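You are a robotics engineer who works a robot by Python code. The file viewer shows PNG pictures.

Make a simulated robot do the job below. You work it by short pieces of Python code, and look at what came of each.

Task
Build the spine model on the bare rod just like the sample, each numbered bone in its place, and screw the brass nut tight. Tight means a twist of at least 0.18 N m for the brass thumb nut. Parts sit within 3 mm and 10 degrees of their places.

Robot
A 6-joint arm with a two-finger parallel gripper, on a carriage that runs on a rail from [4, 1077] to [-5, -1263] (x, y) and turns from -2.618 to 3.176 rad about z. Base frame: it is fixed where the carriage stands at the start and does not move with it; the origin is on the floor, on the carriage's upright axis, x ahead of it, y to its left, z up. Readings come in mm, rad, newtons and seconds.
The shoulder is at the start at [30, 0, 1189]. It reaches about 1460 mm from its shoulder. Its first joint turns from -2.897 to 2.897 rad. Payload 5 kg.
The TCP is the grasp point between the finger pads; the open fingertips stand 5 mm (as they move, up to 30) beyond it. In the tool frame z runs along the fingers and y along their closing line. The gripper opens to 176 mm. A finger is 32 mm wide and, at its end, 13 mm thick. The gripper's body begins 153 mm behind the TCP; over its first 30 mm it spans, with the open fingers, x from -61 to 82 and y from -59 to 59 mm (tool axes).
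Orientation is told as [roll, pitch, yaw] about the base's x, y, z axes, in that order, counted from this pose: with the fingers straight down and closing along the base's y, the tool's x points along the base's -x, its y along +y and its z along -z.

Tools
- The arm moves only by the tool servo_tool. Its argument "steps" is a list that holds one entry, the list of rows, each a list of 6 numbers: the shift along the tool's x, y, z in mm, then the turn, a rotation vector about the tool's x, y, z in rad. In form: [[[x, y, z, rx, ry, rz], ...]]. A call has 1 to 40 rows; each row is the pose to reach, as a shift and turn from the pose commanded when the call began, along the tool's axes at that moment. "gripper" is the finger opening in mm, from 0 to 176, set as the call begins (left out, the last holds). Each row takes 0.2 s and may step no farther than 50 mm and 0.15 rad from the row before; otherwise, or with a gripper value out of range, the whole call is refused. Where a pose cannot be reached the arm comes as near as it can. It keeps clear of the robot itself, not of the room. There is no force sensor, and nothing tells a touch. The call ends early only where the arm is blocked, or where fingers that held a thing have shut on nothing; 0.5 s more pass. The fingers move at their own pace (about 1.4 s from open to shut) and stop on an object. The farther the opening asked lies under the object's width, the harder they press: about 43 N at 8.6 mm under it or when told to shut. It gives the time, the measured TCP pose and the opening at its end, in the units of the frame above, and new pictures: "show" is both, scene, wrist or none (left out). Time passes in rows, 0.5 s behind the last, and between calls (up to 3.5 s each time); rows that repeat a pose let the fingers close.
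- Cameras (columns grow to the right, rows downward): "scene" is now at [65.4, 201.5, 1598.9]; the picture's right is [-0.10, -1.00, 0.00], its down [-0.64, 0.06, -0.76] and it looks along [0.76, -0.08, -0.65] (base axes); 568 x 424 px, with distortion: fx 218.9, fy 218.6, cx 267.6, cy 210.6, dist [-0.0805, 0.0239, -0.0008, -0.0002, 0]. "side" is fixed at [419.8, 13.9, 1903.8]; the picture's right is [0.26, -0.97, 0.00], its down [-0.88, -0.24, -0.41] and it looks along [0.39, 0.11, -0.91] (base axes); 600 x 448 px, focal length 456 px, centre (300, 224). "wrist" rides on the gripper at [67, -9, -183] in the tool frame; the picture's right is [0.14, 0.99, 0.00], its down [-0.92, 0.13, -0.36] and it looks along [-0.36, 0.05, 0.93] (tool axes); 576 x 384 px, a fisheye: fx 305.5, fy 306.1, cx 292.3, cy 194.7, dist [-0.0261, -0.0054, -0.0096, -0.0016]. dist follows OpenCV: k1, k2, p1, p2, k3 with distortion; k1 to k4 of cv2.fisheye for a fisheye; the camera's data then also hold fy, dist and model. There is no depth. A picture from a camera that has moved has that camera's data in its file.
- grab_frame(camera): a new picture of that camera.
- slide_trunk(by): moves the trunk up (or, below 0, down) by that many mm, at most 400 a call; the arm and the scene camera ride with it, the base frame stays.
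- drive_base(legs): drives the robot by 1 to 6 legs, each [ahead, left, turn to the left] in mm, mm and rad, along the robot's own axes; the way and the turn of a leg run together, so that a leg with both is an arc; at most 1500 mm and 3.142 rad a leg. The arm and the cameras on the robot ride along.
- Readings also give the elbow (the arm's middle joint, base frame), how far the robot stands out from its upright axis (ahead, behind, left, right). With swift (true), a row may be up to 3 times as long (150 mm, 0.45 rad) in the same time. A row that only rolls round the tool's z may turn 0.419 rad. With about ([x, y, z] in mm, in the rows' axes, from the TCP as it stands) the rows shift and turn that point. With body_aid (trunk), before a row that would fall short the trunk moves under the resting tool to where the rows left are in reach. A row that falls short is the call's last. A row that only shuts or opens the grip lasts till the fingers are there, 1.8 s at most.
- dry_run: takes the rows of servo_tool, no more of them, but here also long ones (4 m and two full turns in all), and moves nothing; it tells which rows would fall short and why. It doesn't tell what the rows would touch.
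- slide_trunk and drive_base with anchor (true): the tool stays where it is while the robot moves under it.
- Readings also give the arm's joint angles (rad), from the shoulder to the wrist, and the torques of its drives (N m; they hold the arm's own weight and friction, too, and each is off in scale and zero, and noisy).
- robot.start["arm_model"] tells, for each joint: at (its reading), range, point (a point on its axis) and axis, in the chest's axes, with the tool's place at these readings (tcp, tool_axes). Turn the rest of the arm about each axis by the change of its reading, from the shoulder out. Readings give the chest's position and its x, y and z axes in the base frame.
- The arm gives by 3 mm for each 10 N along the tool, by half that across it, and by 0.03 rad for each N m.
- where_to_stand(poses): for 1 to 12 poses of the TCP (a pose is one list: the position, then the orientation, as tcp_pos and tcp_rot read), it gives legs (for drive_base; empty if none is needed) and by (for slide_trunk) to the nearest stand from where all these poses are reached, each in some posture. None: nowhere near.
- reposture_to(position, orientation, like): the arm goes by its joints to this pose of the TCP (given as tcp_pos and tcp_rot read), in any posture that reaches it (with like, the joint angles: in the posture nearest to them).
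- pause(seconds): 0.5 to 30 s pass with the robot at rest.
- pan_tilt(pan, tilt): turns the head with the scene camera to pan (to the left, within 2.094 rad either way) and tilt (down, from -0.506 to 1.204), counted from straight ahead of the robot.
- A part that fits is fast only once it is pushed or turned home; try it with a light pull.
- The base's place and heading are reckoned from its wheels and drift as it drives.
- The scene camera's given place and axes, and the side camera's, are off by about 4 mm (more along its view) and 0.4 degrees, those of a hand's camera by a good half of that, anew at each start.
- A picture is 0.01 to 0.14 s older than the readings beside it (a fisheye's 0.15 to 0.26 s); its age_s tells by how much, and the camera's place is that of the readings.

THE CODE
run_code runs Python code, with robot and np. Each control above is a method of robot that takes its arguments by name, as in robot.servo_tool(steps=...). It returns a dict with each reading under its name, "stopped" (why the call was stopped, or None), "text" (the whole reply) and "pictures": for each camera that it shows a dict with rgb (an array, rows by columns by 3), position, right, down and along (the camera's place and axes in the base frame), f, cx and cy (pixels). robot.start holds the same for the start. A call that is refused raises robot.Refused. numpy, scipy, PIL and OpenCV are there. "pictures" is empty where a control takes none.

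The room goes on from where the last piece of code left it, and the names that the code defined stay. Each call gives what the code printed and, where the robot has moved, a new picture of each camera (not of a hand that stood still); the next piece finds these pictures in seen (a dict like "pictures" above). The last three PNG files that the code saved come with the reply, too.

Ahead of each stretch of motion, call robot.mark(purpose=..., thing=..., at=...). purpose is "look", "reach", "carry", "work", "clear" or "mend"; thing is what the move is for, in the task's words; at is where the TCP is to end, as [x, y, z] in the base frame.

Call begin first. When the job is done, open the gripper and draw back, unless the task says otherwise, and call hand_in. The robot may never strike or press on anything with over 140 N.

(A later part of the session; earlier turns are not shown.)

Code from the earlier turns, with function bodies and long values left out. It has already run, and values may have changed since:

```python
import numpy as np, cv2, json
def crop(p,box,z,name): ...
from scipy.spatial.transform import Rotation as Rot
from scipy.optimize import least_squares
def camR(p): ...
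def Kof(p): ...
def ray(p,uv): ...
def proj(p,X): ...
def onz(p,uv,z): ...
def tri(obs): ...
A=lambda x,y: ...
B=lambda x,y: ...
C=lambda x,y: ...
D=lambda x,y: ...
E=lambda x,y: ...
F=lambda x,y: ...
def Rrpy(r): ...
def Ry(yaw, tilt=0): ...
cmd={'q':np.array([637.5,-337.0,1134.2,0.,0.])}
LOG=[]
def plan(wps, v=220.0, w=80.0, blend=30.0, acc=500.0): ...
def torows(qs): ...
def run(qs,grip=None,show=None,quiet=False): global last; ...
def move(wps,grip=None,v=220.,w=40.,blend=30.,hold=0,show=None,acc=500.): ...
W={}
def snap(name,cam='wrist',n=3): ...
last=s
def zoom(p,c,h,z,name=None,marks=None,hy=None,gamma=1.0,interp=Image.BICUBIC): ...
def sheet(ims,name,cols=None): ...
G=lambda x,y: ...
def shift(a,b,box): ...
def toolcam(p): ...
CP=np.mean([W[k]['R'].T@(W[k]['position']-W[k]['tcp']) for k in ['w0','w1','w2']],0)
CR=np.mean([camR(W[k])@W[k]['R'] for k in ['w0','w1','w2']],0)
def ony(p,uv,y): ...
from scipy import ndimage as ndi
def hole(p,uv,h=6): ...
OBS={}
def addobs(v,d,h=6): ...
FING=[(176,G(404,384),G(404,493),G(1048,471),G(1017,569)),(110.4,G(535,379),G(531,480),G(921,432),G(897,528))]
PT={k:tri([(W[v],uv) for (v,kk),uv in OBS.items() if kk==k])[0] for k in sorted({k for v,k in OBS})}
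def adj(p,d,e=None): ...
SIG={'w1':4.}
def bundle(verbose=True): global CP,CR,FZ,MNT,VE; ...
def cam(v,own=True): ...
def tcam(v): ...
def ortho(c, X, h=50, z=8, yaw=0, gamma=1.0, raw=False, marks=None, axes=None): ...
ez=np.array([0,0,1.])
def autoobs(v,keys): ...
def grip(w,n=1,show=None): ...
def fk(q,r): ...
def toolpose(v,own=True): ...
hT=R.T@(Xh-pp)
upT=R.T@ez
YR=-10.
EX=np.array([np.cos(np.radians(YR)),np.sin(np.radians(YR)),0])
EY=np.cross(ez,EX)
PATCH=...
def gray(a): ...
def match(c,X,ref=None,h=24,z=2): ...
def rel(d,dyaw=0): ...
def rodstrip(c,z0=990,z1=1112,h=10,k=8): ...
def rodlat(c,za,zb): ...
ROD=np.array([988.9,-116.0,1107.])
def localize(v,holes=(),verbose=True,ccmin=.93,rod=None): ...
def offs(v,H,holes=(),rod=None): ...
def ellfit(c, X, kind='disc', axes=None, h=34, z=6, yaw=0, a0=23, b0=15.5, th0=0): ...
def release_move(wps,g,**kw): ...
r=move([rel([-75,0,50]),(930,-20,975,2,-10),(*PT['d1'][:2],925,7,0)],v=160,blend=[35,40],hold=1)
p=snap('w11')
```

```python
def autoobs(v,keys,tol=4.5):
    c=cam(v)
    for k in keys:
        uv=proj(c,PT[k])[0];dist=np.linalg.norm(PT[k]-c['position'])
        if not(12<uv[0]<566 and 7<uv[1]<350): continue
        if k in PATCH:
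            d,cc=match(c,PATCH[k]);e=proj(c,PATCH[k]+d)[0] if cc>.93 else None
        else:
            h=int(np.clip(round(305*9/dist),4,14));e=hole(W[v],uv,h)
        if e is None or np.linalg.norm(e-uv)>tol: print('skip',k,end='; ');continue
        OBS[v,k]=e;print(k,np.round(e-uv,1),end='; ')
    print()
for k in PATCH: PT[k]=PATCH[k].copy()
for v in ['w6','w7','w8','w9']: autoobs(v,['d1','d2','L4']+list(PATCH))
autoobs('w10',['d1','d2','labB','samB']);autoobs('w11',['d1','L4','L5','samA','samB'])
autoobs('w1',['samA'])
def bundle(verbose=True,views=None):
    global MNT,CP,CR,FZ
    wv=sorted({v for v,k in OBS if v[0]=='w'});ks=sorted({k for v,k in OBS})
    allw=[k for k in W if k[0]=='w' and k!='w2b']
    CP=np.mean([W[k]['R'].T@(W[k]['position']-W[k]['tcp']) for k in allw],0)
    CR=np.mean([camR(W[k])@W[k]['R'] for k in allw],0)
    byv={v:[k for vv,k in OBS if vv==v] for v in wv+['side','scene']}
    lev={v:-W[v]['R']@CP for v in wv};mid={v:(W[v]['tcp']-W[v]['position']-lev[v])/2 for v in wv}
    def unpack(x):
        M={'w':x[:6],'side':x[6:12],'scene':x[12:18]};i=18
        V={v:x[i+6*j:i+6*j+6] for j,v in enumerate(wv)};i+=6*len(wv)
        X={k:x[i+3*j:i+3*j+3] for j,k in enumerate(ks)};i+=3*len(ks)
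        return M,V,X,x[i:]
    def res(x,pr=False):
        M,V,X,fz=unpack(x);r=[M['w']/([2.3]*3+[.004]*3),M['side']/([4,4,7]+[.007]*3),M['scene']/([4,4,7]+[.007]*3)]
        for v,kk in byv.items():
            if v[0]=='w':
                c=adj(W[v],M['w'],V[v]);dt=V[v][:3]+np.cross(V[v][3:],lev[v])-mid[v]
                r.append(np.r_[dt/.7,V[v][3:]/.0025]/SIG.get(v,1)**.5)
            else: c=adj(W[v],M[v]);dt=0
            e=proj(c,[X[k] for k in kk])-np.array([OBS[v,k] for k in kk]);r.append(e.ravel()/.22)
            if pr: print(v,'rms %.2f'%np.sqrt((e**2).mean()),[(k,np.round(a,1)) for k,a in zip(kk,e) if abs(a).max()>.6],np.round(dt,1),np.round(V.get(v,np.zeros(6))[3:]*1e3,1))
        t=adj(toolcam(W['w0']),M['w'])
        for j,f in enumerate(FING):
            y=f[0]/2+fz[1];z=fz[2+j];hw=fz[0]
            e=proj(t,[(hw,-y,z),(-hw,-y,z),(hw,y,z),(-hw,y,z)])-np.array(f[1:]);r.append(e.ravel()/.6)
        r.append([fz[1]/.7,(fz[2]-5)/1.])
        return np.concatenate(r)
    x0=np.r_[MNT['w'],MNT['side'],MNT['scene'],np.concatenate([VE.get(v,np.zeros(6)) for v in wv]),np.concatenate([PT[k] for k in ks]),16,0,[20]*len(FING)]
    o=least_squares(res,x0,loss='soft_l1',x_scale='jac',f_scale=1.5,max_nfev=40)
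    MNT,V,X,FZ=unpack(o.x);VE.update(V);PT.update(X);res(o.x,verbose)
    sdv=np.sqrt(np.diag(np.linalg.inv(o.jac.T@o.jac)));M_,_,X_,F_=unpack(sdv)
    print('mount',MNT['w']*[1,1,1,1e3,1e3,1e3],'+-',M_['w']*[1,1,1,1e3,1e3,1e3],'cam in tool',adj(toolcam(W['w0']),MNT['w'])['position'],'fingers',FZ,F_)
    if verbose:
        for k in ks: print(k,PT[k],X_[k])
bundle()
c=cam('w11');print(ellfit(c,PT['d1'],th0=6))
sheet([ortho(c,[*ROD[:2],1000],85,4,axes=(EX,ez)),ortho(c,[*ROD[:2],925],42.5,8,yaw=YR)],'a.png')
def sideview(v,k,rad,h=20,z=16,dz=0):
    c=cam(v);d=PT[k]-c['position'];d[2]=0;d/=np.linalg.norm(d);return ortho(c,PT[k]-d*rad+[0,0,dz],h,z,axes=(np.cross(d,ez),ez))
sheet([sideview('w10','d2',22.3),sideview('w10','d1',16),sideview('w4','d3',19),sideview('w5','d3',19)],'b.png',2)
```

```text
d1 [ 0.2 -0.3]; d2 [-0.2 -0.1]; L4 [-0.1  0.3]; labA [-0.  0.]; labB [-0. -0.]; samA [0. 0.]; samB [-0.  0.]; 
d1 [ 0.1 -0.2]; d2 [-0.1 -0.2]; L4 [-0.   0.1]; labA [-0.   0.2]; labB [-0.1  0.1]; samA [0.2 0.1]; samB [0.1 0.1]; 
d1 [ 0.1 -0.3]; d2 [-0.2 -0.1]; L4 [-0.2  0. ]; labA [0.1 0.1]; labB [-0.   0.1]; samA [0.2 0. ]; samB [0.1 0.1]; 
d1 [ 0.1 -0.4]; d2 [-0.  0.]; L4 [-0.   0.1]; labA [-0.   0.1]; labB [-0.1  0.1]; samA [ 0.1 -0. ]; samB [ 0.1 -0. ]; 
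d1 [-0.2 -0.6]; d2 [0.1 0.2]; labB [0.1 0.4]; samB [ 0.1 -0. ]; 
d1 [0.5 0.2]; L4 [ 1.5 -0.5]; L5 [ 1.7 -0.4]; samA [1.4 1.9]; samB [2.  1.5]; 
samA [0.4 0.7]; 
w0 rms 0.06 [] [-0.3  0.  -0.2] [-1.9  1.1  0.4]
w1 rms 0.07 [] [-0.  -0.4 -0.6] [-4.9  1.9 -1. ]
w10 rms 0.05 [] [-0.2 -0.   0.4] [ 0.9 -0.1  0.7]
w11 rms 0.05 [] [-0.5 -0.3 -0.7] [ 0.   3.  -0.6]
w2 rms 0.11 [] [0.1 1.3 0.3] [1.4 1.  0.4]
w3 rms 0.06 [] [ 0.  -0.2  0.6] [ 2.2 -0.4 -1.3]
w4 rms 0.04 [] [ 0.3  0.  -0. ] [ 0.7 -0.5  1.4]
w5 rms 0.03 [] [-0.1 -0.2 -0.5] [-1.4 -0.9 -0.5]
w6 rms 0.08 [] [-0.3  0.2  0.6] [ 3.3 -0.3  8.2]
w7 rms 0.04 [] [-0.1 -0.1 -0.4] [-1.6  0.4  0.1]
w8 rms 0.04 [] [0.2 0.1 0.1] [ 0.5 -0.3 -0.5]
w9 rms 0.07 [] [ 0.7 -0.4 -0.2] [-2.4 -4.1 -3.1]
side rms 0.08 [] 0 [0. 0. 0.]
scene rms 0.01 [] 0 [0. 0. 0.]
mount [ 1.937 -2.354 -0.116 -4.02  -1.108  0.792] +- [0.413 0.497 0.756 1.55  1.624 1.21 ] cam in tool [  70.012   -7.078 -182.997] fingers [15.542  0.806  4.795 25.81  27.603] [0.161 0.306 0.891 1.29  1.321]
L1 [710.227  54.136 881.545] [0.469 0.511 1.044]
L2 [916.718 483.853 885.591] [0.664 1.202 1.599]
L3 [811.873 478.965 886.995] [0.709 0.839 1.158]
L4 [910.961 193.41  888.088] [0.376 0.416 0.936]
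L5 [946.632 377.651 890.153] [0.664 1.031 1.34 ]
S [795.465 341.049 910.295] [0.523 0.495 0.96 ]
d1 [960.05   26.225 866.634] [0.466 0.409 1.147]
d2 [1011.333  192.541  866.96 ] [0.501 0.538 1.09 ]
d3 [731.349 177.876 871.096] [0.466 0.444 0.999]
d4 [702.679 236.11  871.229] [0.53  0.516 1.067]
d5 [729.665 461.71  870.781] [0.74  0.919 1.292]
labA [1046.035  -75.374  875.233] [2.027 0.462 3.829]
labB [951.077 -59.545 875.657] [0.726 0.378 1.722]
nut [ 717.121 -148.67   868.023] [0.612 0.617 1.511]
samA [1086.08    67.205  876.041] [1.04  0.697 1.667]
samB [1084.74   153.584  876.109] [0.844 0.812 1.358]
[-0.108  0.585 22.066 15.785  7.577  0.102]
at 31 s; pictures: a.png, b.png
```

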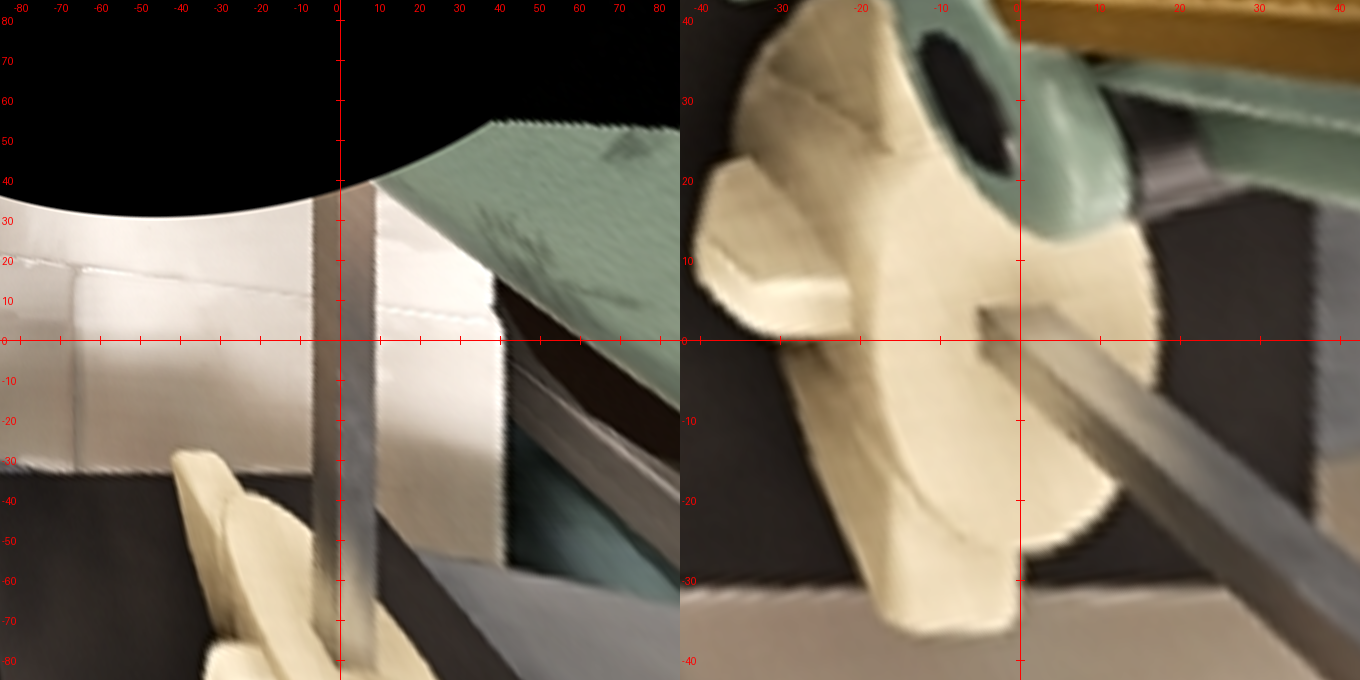

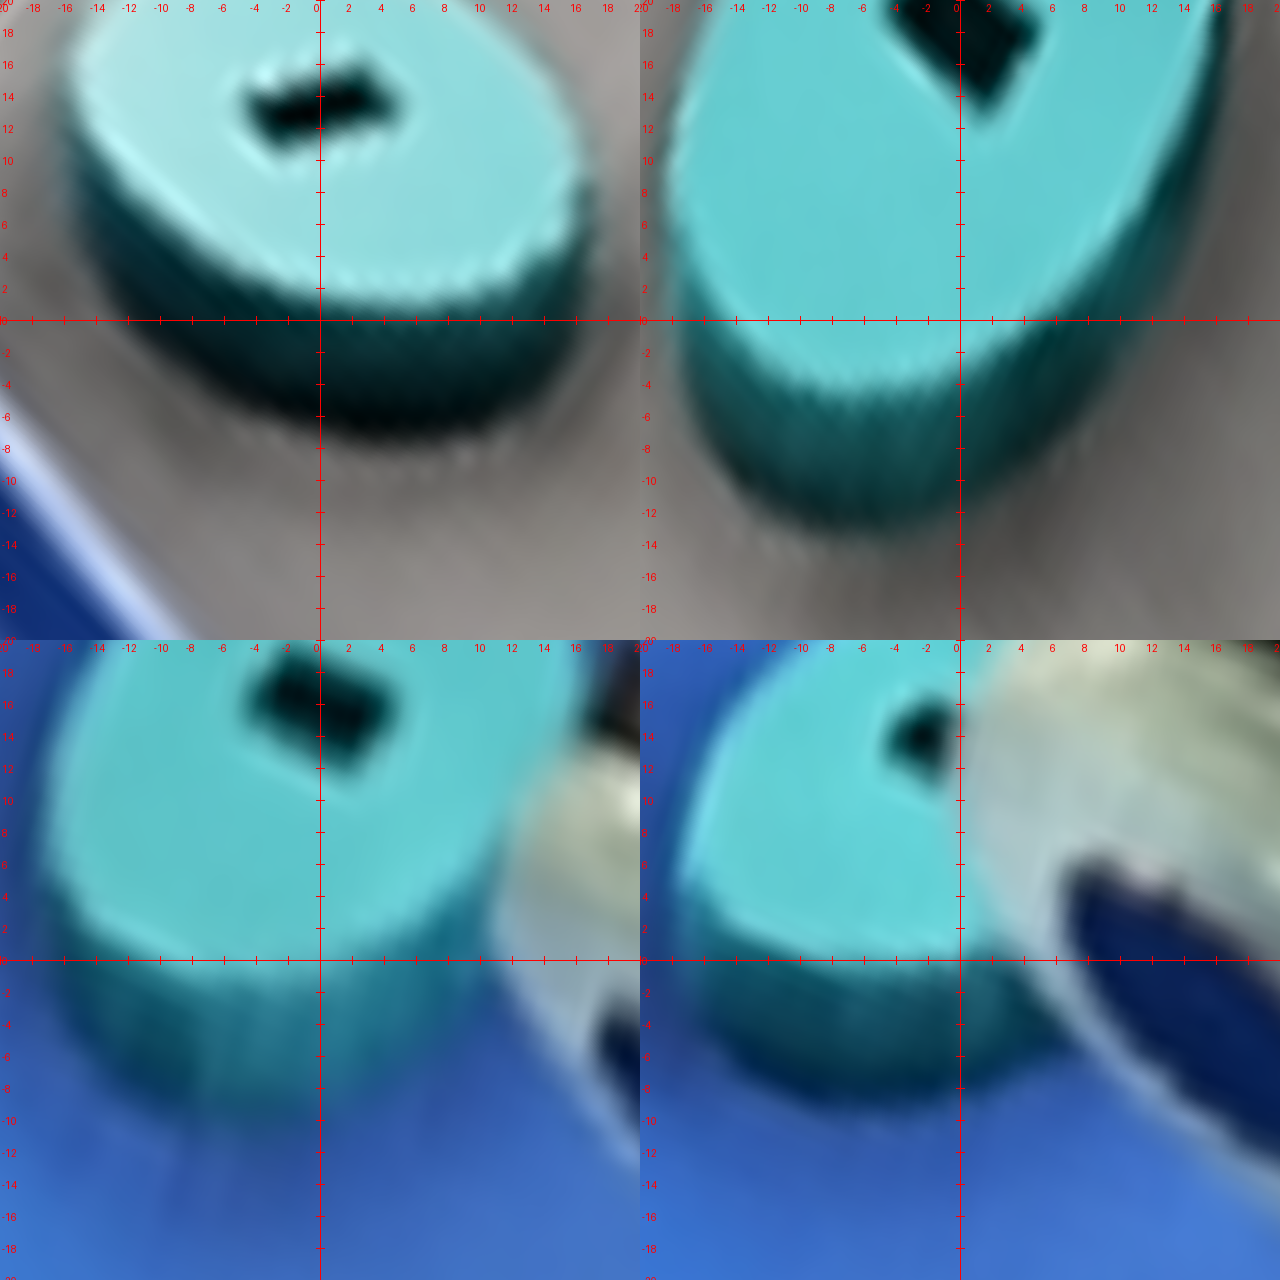

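```python
for k in PATCH: PT.pop(k)
for key in [a for a in OBS if a[1] in PATCH]: OBS[key[0],'o'+key[1]]=OBS.pop(key)
for k in PATCH: PT['o'+k]=tri([(cam(v),uv) for (v,kk),uv in OBS.items() if kk=='o'+k])[0]
REF=cam('w8')
for k in PATCH: PATCH[k][2]=875.8
print([rodlat(cam(v),1035,1065) for v in ['w6','w7','w8']],rodlat(cam('w10'),985,1040),onz(cam('w6'),(293.6,137.6),1106),onz(cam('w9'),(282,249.3),1106))
print(tri([(cam('w1'),(318.7,304.8)),(cam('side'),(420.8,179.7))]))
pp,R=toolpose('w11');e=pp-cmd['q'][:3];print(e)
g=np.r_[PT['d1'][:2]+[0,.3],889.5,7,0]
r=move([g],grip=52,v=45)
r=grip(15)
p=snap('w12');crop(p,(0,0,576,384),2.5,'a.png');zoom(p,(292,190),55,10,'b.png')
```

```text
[(np.float64(0.81), np.float64(6.0)), (np.float64(0.06), np.float64(5.75)), (np.float64(-0.19), np.float64(6.0))] (np.float64(0.06), np.float64(6.75)) [ 990.151 -115.284 1106.   ] [ 988.399 -116.068 1106.   ]
(array([ 920.291, -103.372, 1106.786]), [array([ 0.1, -0.2]), array([ 0.1, -0.1])])
[-0.692 -1.622  0.362]
t 32.0 cmd [960.05   26.525 889.5     7.      0.   ] err [-0.35  -2.725  0.   ] [-0.002  0.002 -0.003] w 51.6 tq [0.05, -81.61, 0.23, -15.71, 0.35, -0.21, 0.22]
t 32.7 cmd [960.05   26.525 889.5     7.      0.   ] err [-0.45  -2.425 -0.1  ] [-0.002  0.002 -0.003] w 31.2 tq [0.75, -83.74, 0.36, -16.44, -0.07, -0.04, 0.13]
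b.png origin 237 135 z 10
at 33 s; pictures: scene, wrist, side, a.png, b.png
```

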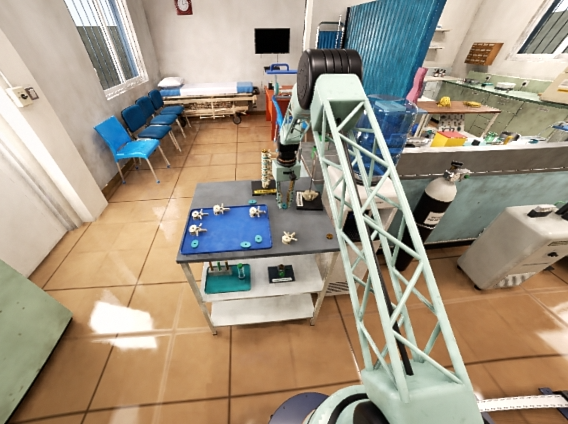

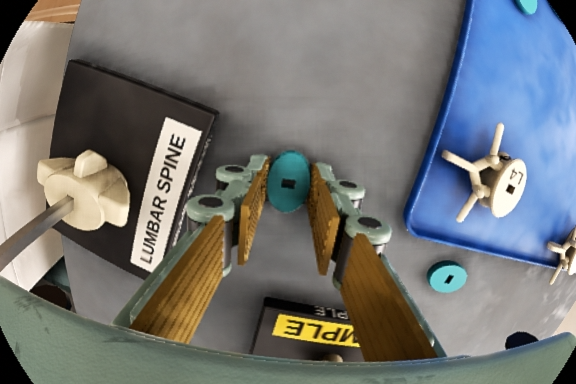

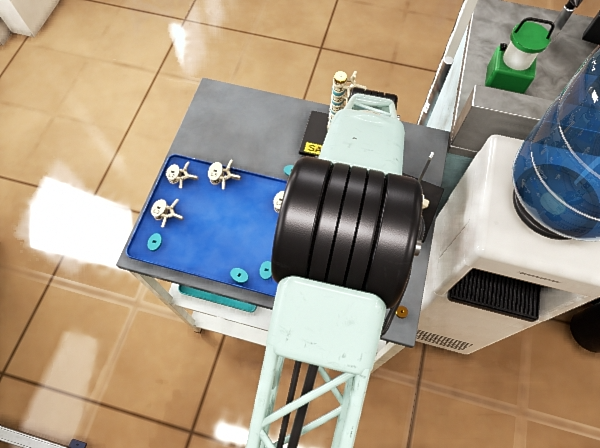

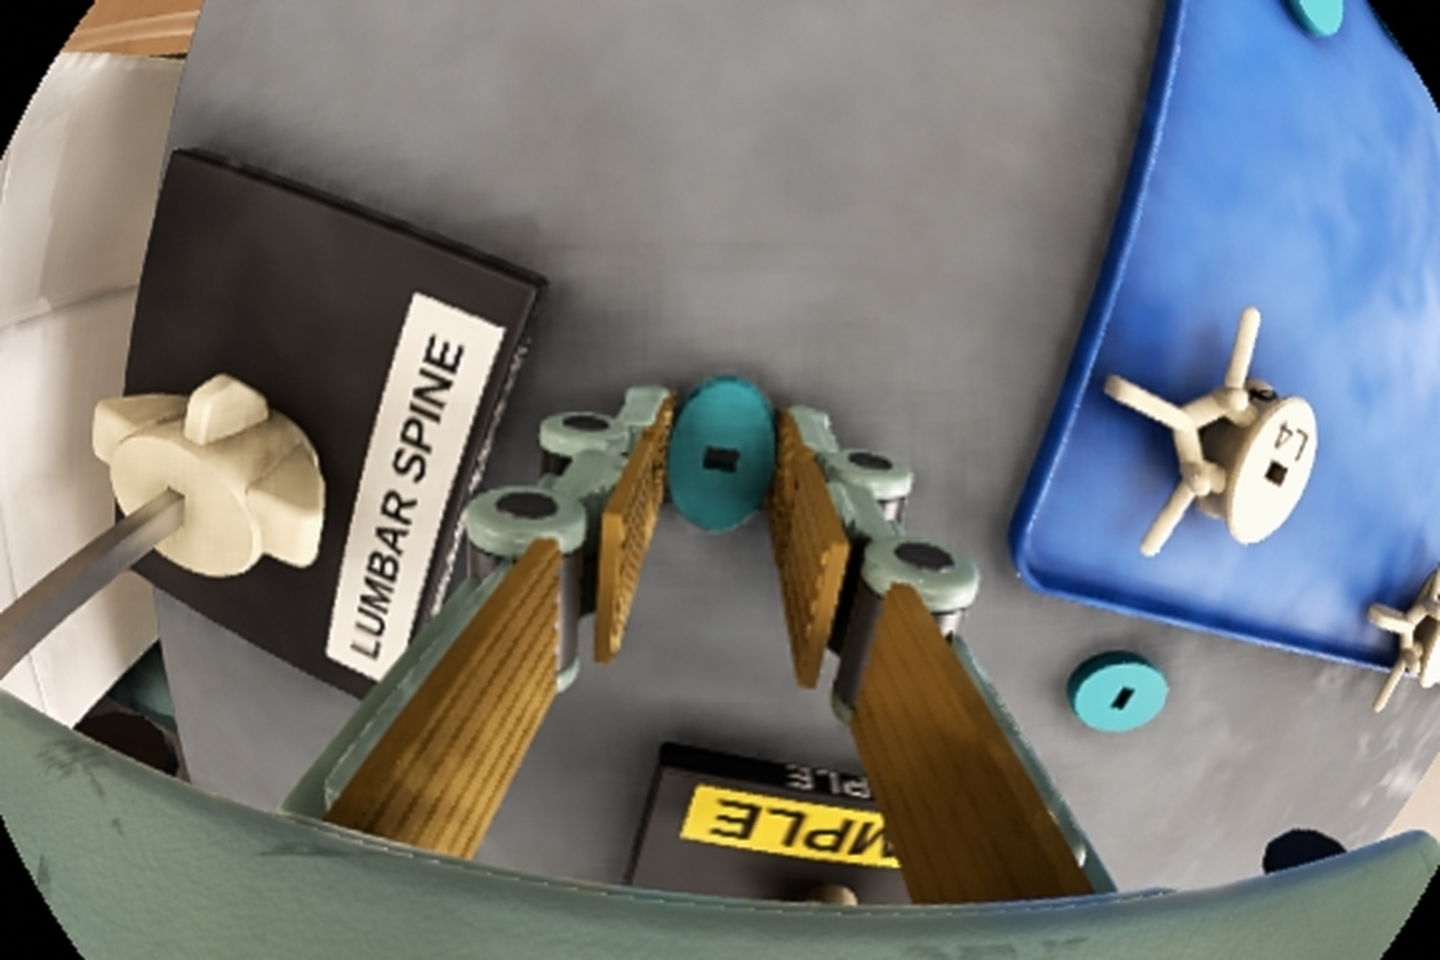

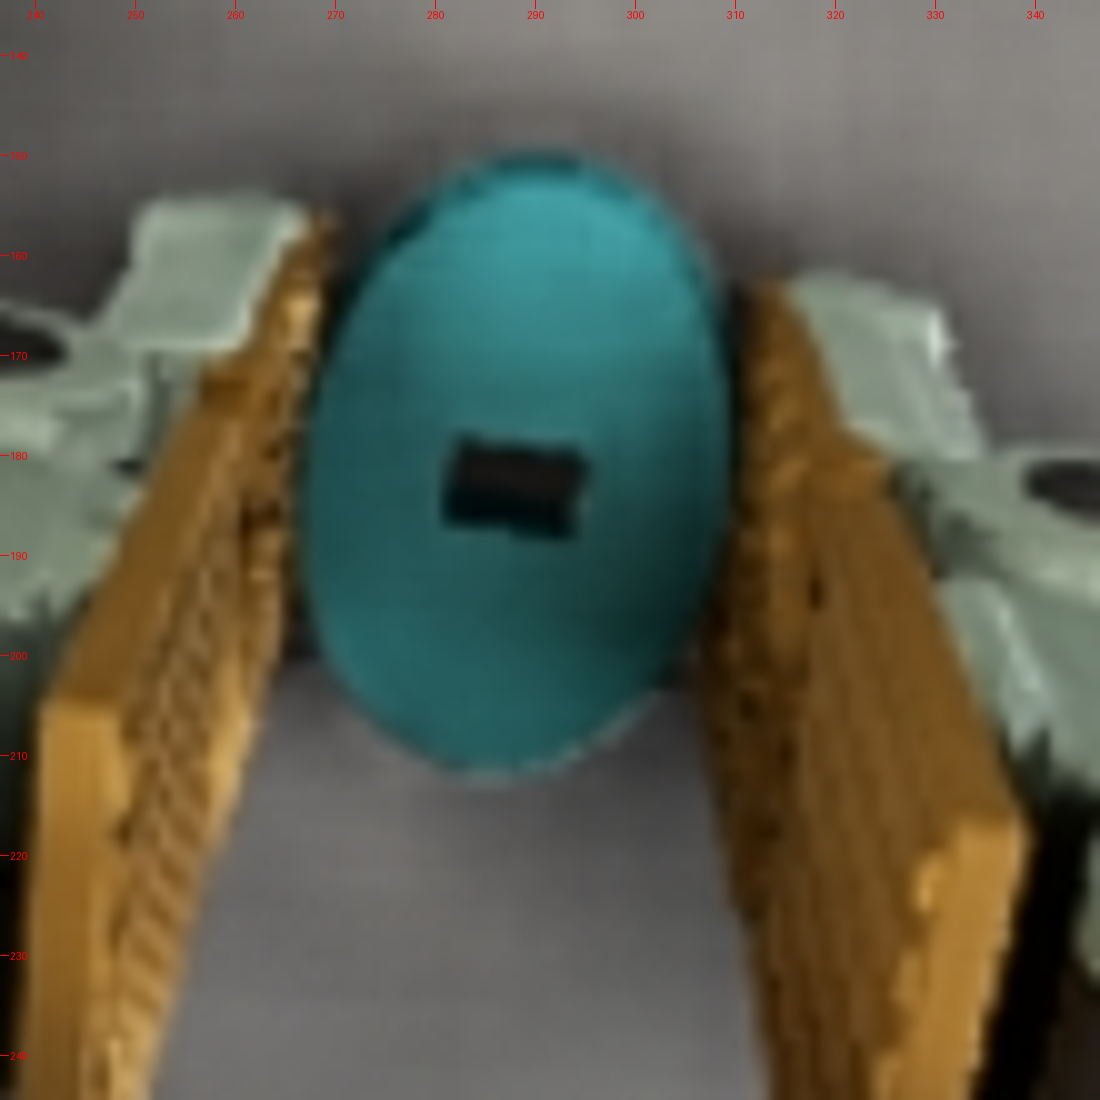

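```python
ROD=np.array([989.2,-115.9,1107.])
TX=(np.array([1.,0,0]),np.array([0,1.,0]))
def inhand(v,ztop,holes=()):
    global hT,upT,huv
    pp,R=localize(v,holes);c=cam(v)
    X=pp+R@np.array([0,0,pp[2]-ztop]);uv=proj(c,X)[0]
    huv=hole(W[v],uv,13);huv=hole(W[v],huv,13);hT=R.T@(onz(c,huv,ztop)-pp);upT=np.array([0,0,-1.]);print('hole px',huv,'hT',hT,'up',R.T@ez)
inhand('w12',866.7,['d2','L4'])
print(ellfit(tcam('w12'),hT,axes=TX,a0=22,th0=0))
def over(yaw,H,gap): return np.r_[ROD+[0,0,gap+H]-Ry(yaw)@hT,yaw,0]
tg=over(80,9,6);print(tg)
robot.mark(purpose='carry',thing='first disc',at=[float(tg[0]),float(tg[1]),960.])
r=move([(965,10,1100,30,0),(*tg[:2]+EY[:2]*25,tg[2]+30,78,0),tg+[0,0,14,0,0],tg],v=200,w=55,blend=[80,25,8],hold=2,acc=350)
p=snap('w13');crop(p,(0,0,576,384),2.5,'a.png')
top,bot=offs('w13',9,['d2','L4','L1'])
c=cam('w13');zoom(p,(292,160),45,8,'b.png',hy=70,marks=[proj(c,ROD),proj(c,[*ROD[:2],924])]);print(hole(p,huv,13))
```

```text
loc [('labA', 0.94), ('labB', 0.98), ('samA', 0.98), 'd2', 'L4'] [ 0.493  0.642 -1.034 -0.01   0.305  0.423] px [-0.1 -0.1  0.1  0.2  0.1 -0.   0.1  0.  -0.1  0. ]
hole px [288.019 183.566] hT [-0.138 -0.254 21.863] up [ 0.005 -0.001 -1.   ]
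[-0.073  0.019 23.029 14.934 -0.175  0.171]
[ 988.926 -115.992 1143.863   80.       0.   ]
Traceback (most recent call last):
  File "code26", line 14, in <module>
    r=move([(965,10,1100,30,0),(*tg[:2]+EY[:2]*25,tg[2]+30,78,0),tg+[0,0,14,0,0],tg],v=200,w=55,blend=[80,25,8],hold=2,acc=350)
  File "code4", line 46, in move
    return run(qs,grip,show)
  File "code4", line 36, in run
    r=robot.servo_tool(steps=[torows(ch)],**kw)
Refused: row 10 steps farther than a row can; nothing moved
at 33 s; pictures: scene, wrist, side
```

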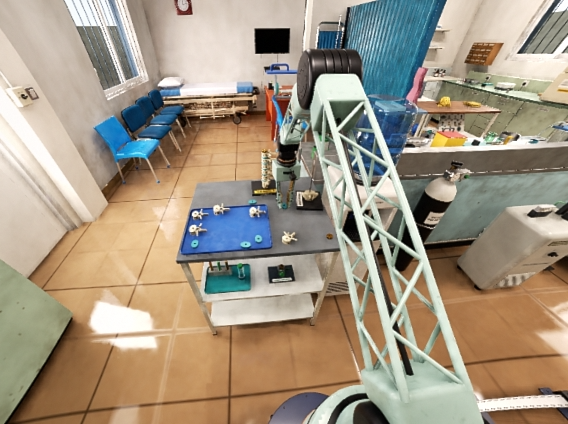

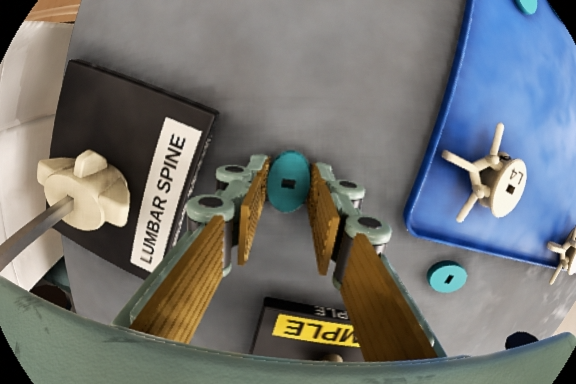

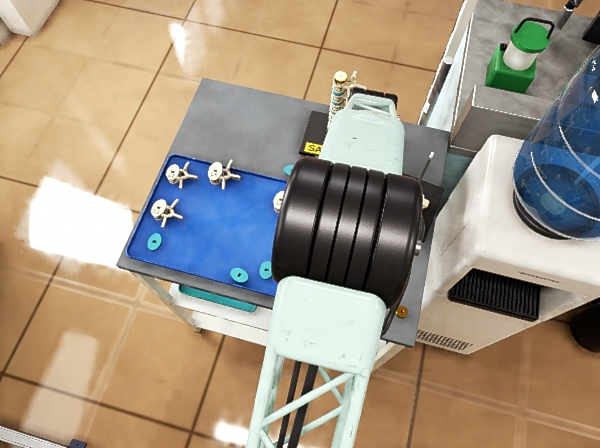

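```python
def carry_path(tg,lift=70):
    q0=cmd['q'];d=q0[:2]-tg[:2];L=np.linalg.norm(d);d/=L
    a=q0+[0,0,lift,0,0]
    f=min(110,L*.85)
    b=np.r_[tg[:2]+d*f,tg[2]+22,tg[3]+(q0[3]-tg[3])*.25,0]
    return [a,b,tg+[0,0,26,0,0],tg]
def clearance(qs,H):
    o=[(np.hypot(*(q[:2]-ROD[:2])),q[2]-max(30,hT[2]+H)-ROD[2]) for q in qs];return np.round([a for a in o if a[0]<130],0).tolist()
wp=carry_path(tg);kw=dict(v=220,w=42,blend=[35,70,20],acc=300)
print(clearance(plan(wp,**kw),9))
r=move(wp,hold=2,**kw)
p=snap('w13');crop(p,(0,0,576,384),2.5,'a.png')
top,bot=offs('w13',9,['d2','L4','L1'])
c=cam('w13');zoom(p,(292,160),45,8,'b.png',hy=70,marks=[proj(c,ROD),proj(c,[*ROD[:2],924])]);print(hole(p,huv,13))
```

```text
[[130.0, -86.0], [125.0, -61.0], [121.0, -36.0], [117.0, -11.0], [106.0, 11.0], [85.0, 25.0], [55.0, 30.0], [25.0, 31.0], [3.0, 28.0], [0.0, 12.0], [0.0, 6.0]]
t 36.6 cmd [ 988.926 -115.992 1143.863   80.       0.   ] err [ 0.374 -0.008 -0.063] [ 0.001  0.003 -0.   ] w 31.2 tq [0.01, -82.76, 0.21, -19.23, -0.05, -0.15, 0.14]
loc [('samB', 0.96), 'd2', 'L4', 'L1'] [-0.013  0.908 -0.492 -1.348  0.44   3.338] px [-0.1 -0.1  0.1  0.   0.2 -0.  -0.1  0. ]
top [ 0.386 -0.86  15.272] bot [ 0.352 -0.895  6.272] tcp-cmd [ 0.329 -0.846  0.273]
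b.png origin 247 90 z 8
[287.452 186.012]
at 37 s; pictures: scene, wrist, side, a.png, b.png
```

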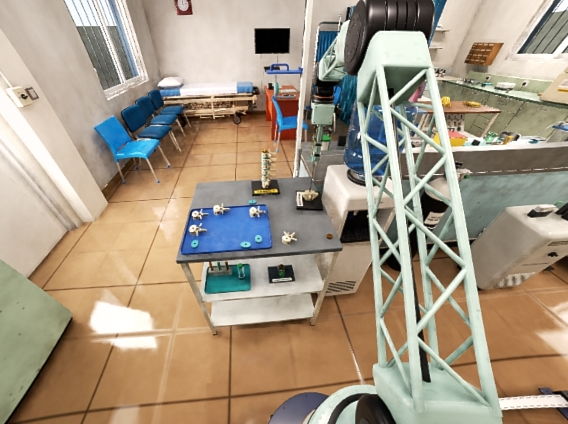

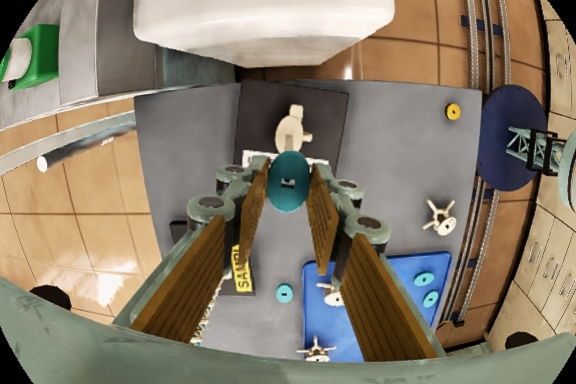

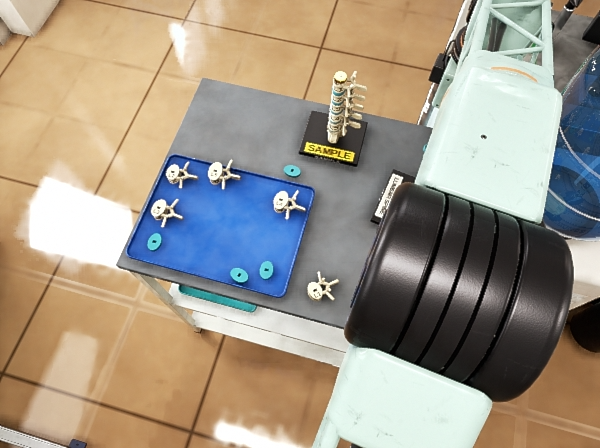

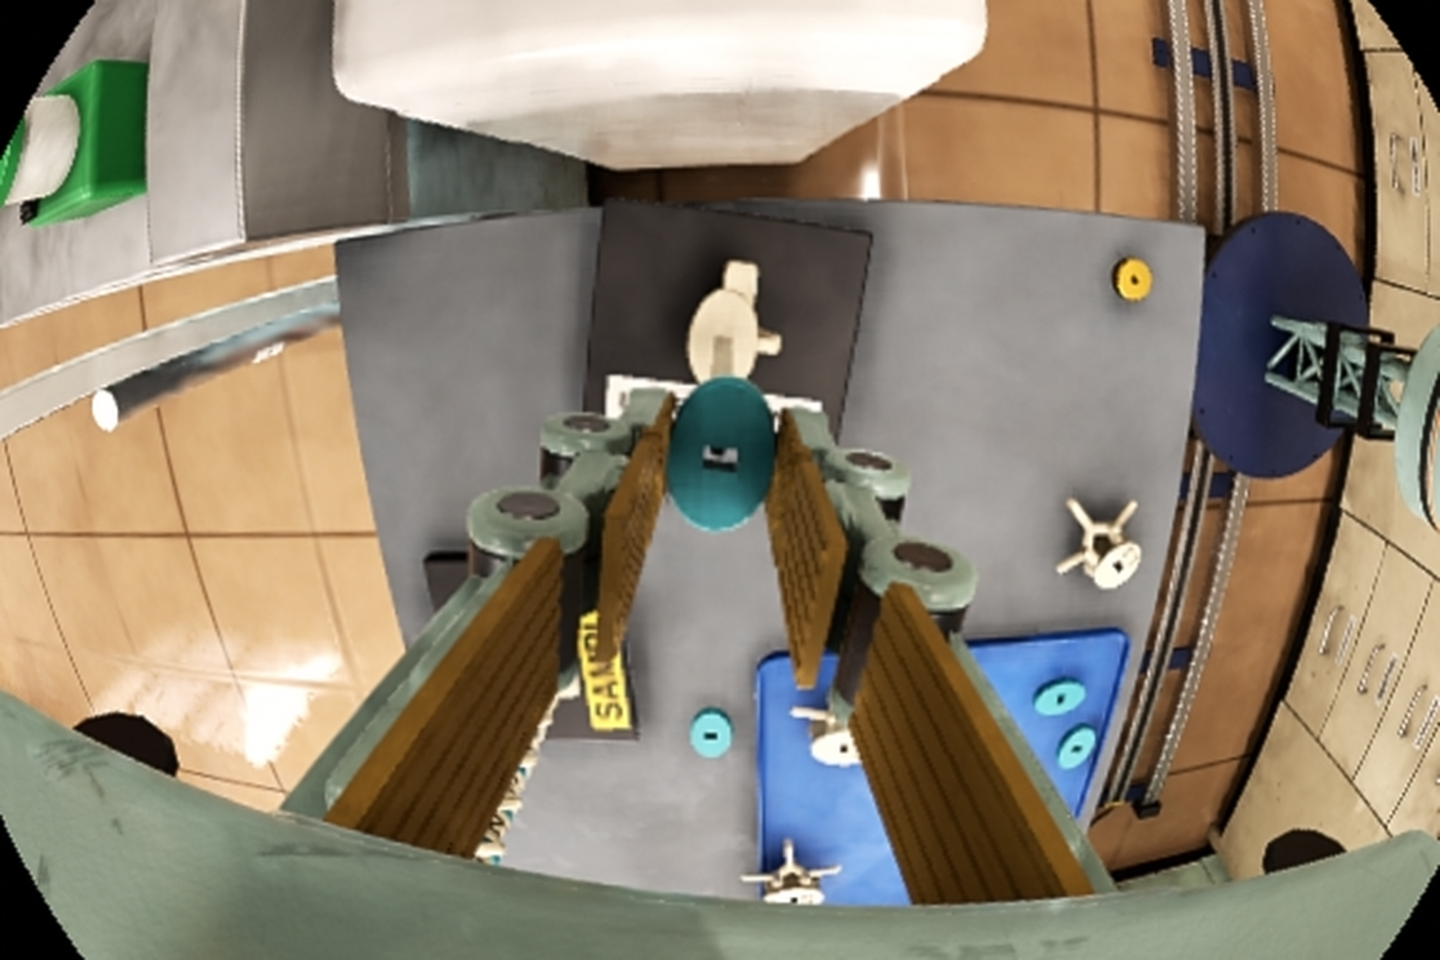

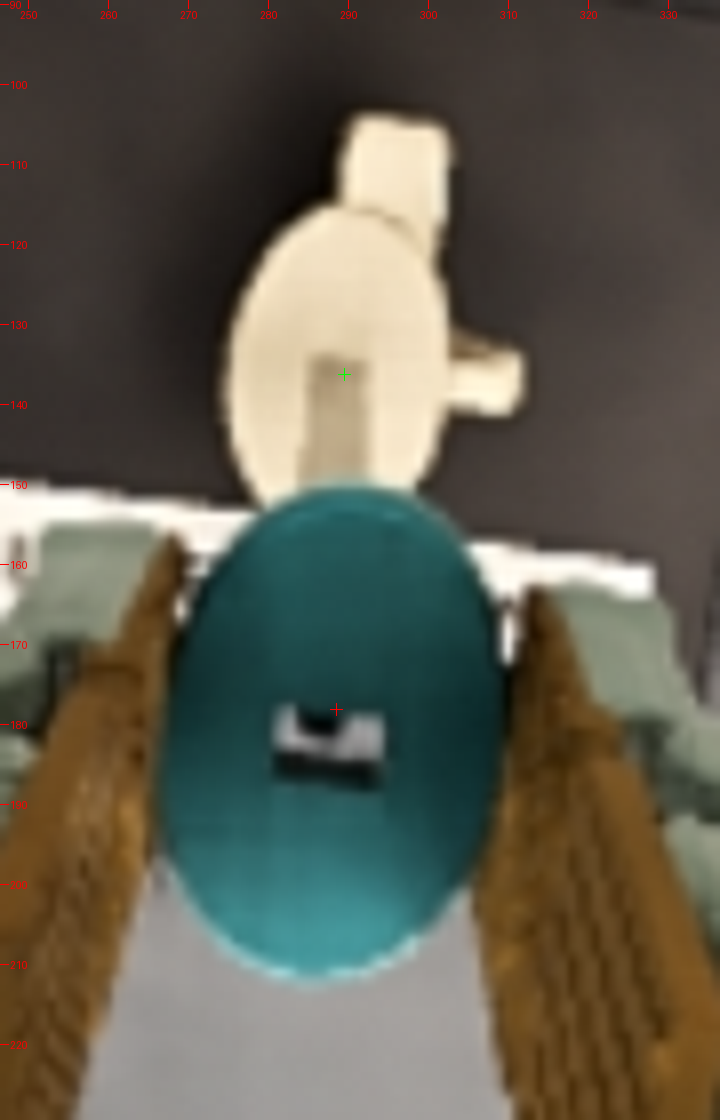

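```python
ROD=np.array([990.1,-116.2,1107.])
r=move([rel([.7,.5,-3]),rel([.7,.5,-18])],v=25,blend=2,hold=0)
p=snap('w14');top,bot=offs('w14',9,['d2','L4','L1','nut','d3','d4'])
c=cam('w14');zoom(p,(290,170),35,12,'b.png',hy=50,marks=[proj(c,ROD),proj(c,[*ROD[:2],924])])
```

```text
t 37.7 cmd [ 989.703 -115.621 1125.863   80.       0.   ] err [0.497 0.421 0.737] [ 0.001  0.004 -0.   ] w 31.2 tq [0.53, -83.7, -0.14, -19.33, -0.04, 0.06, 0.08]
loc [('samB', 0.95), 'd2', 'L4', 'L1', 'nut', 'd3', 'd4'] [-0.296 -0.149  0.348 -0.16  -2.077  0.303] px [-0.3 -0.1 -0.   0.   0.2  0.1  0.2 -0.  -0.1 -0.   0.  -0.2 -0.1  0.1]
top [ 0.519  0.565 -2.031] bot [  0.481   0.563 -11.031] tcp-cmd [ 0.825 -0.217  0.97 ]
b.png origin 255 120 z 12
at 38 s; pictures: scene, wrist, side, b.png
```

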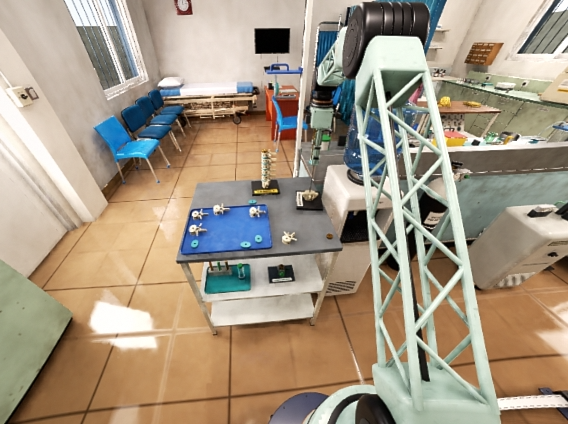

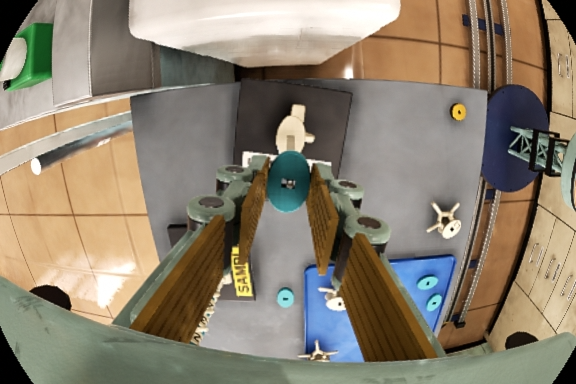

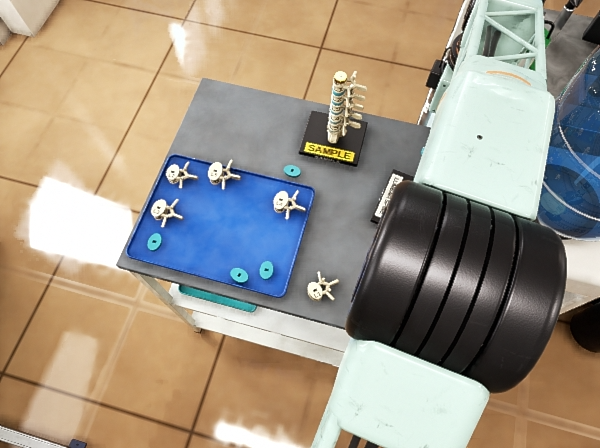

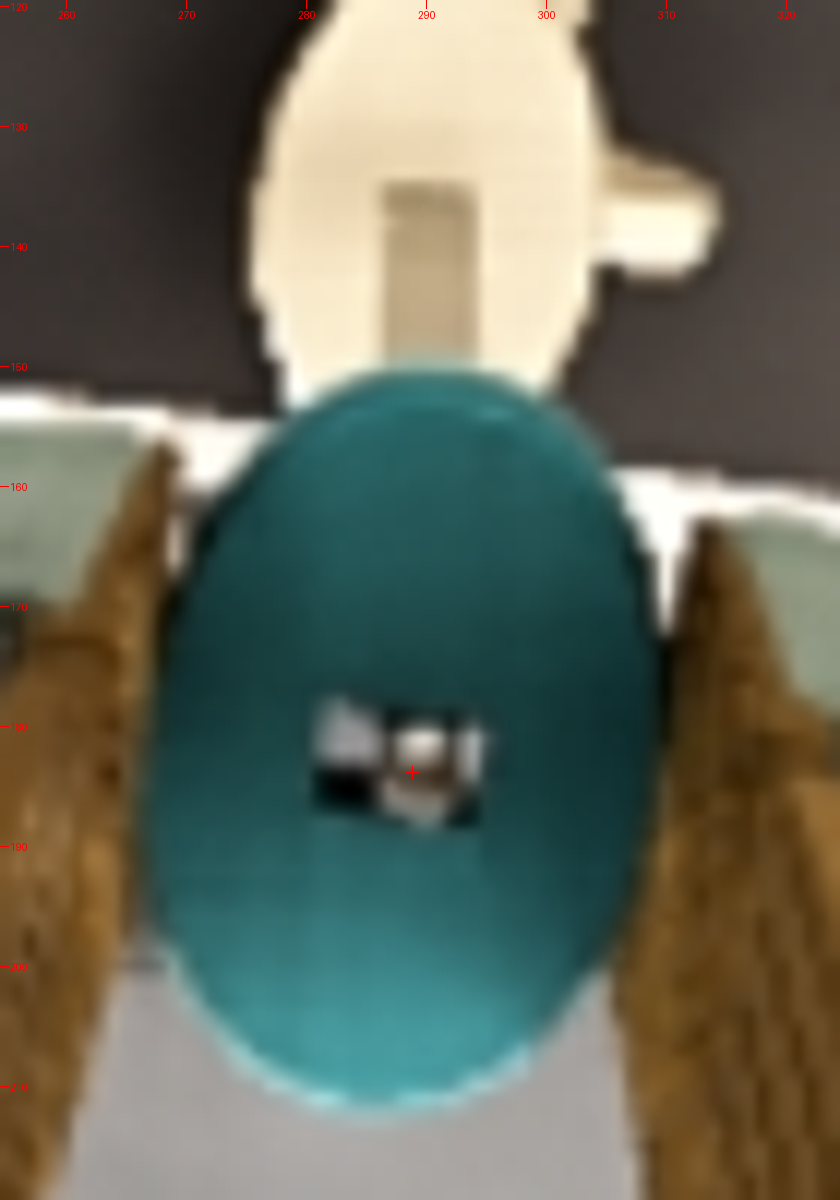

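```python
ROD=np.array([989.7,-116.1,1107.])
r=move([rel([-.8,-.2,-6]),rel([-.8,-.2,-28])],v=30,blend=3)
p=snap('w15');top,bot=offs('w15',9,['d2','L4','L1','nut','d3','d4'])
c=cam('w15');zoom(p,(290,175),35,9,'c.png',hy=50,marks=[proj(c,ROD),proj(c,[*ROD[:2],924])])
if abs(r['tcp_pos'][2]-cmd['q'][2])<2 and shift(W['w14'],p,(270,148,305,166))[1]>.9 and np.abs(shift(W['w14'],p,(270,148,305,166))[0]).max()<1:
    r=move([rel([0,0,960-cmd['q'][2]])],v=100);p=snap('w16');zoom(p,(290,200),70,5,'c.png',hy=100)
sheet([ortho(cam('side'),[835,325,868],200,1.9),ortho(cam('w3'),[835,325,868],200,1.9)],'a.png')
sheet([ortho(cam(v),[950,378,868],60,5) for v in ['side','w2','w6','w8']],'b.png',2)
```

```text
t 39.1 cmd [ 988.88  -115.679 1097.863   80.       0.   ] err [ 0.52   1.479 -0.563] [ 0.002  0.003 -0.   ] w 31.2 tq [3.58, -82.51, 0.72, -19.71, -0.7, -0.11, 0.2]
loc [('samB', 0.97), 'd2', 'L4', 'L1', 'nut', 'd3', 'd4'] [0.158 0.492 0.851 0.133 1.404 1.016] px [-0.4 -0.   0.2  0.1 -0.1  0.2  0.2 -0.   0.1 -0.1  0.  -0.1 -0.1 -0. ]
top [  0.047   0.445 -30.228] bot [  0.007   0.444 -39.228] tcp-cmd [ 0.766 -0.097  0.773]
c.png origin 255 125 z 9
at 39 s; pictures: scene, wrist, side, c.png, a.png, b.png
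```

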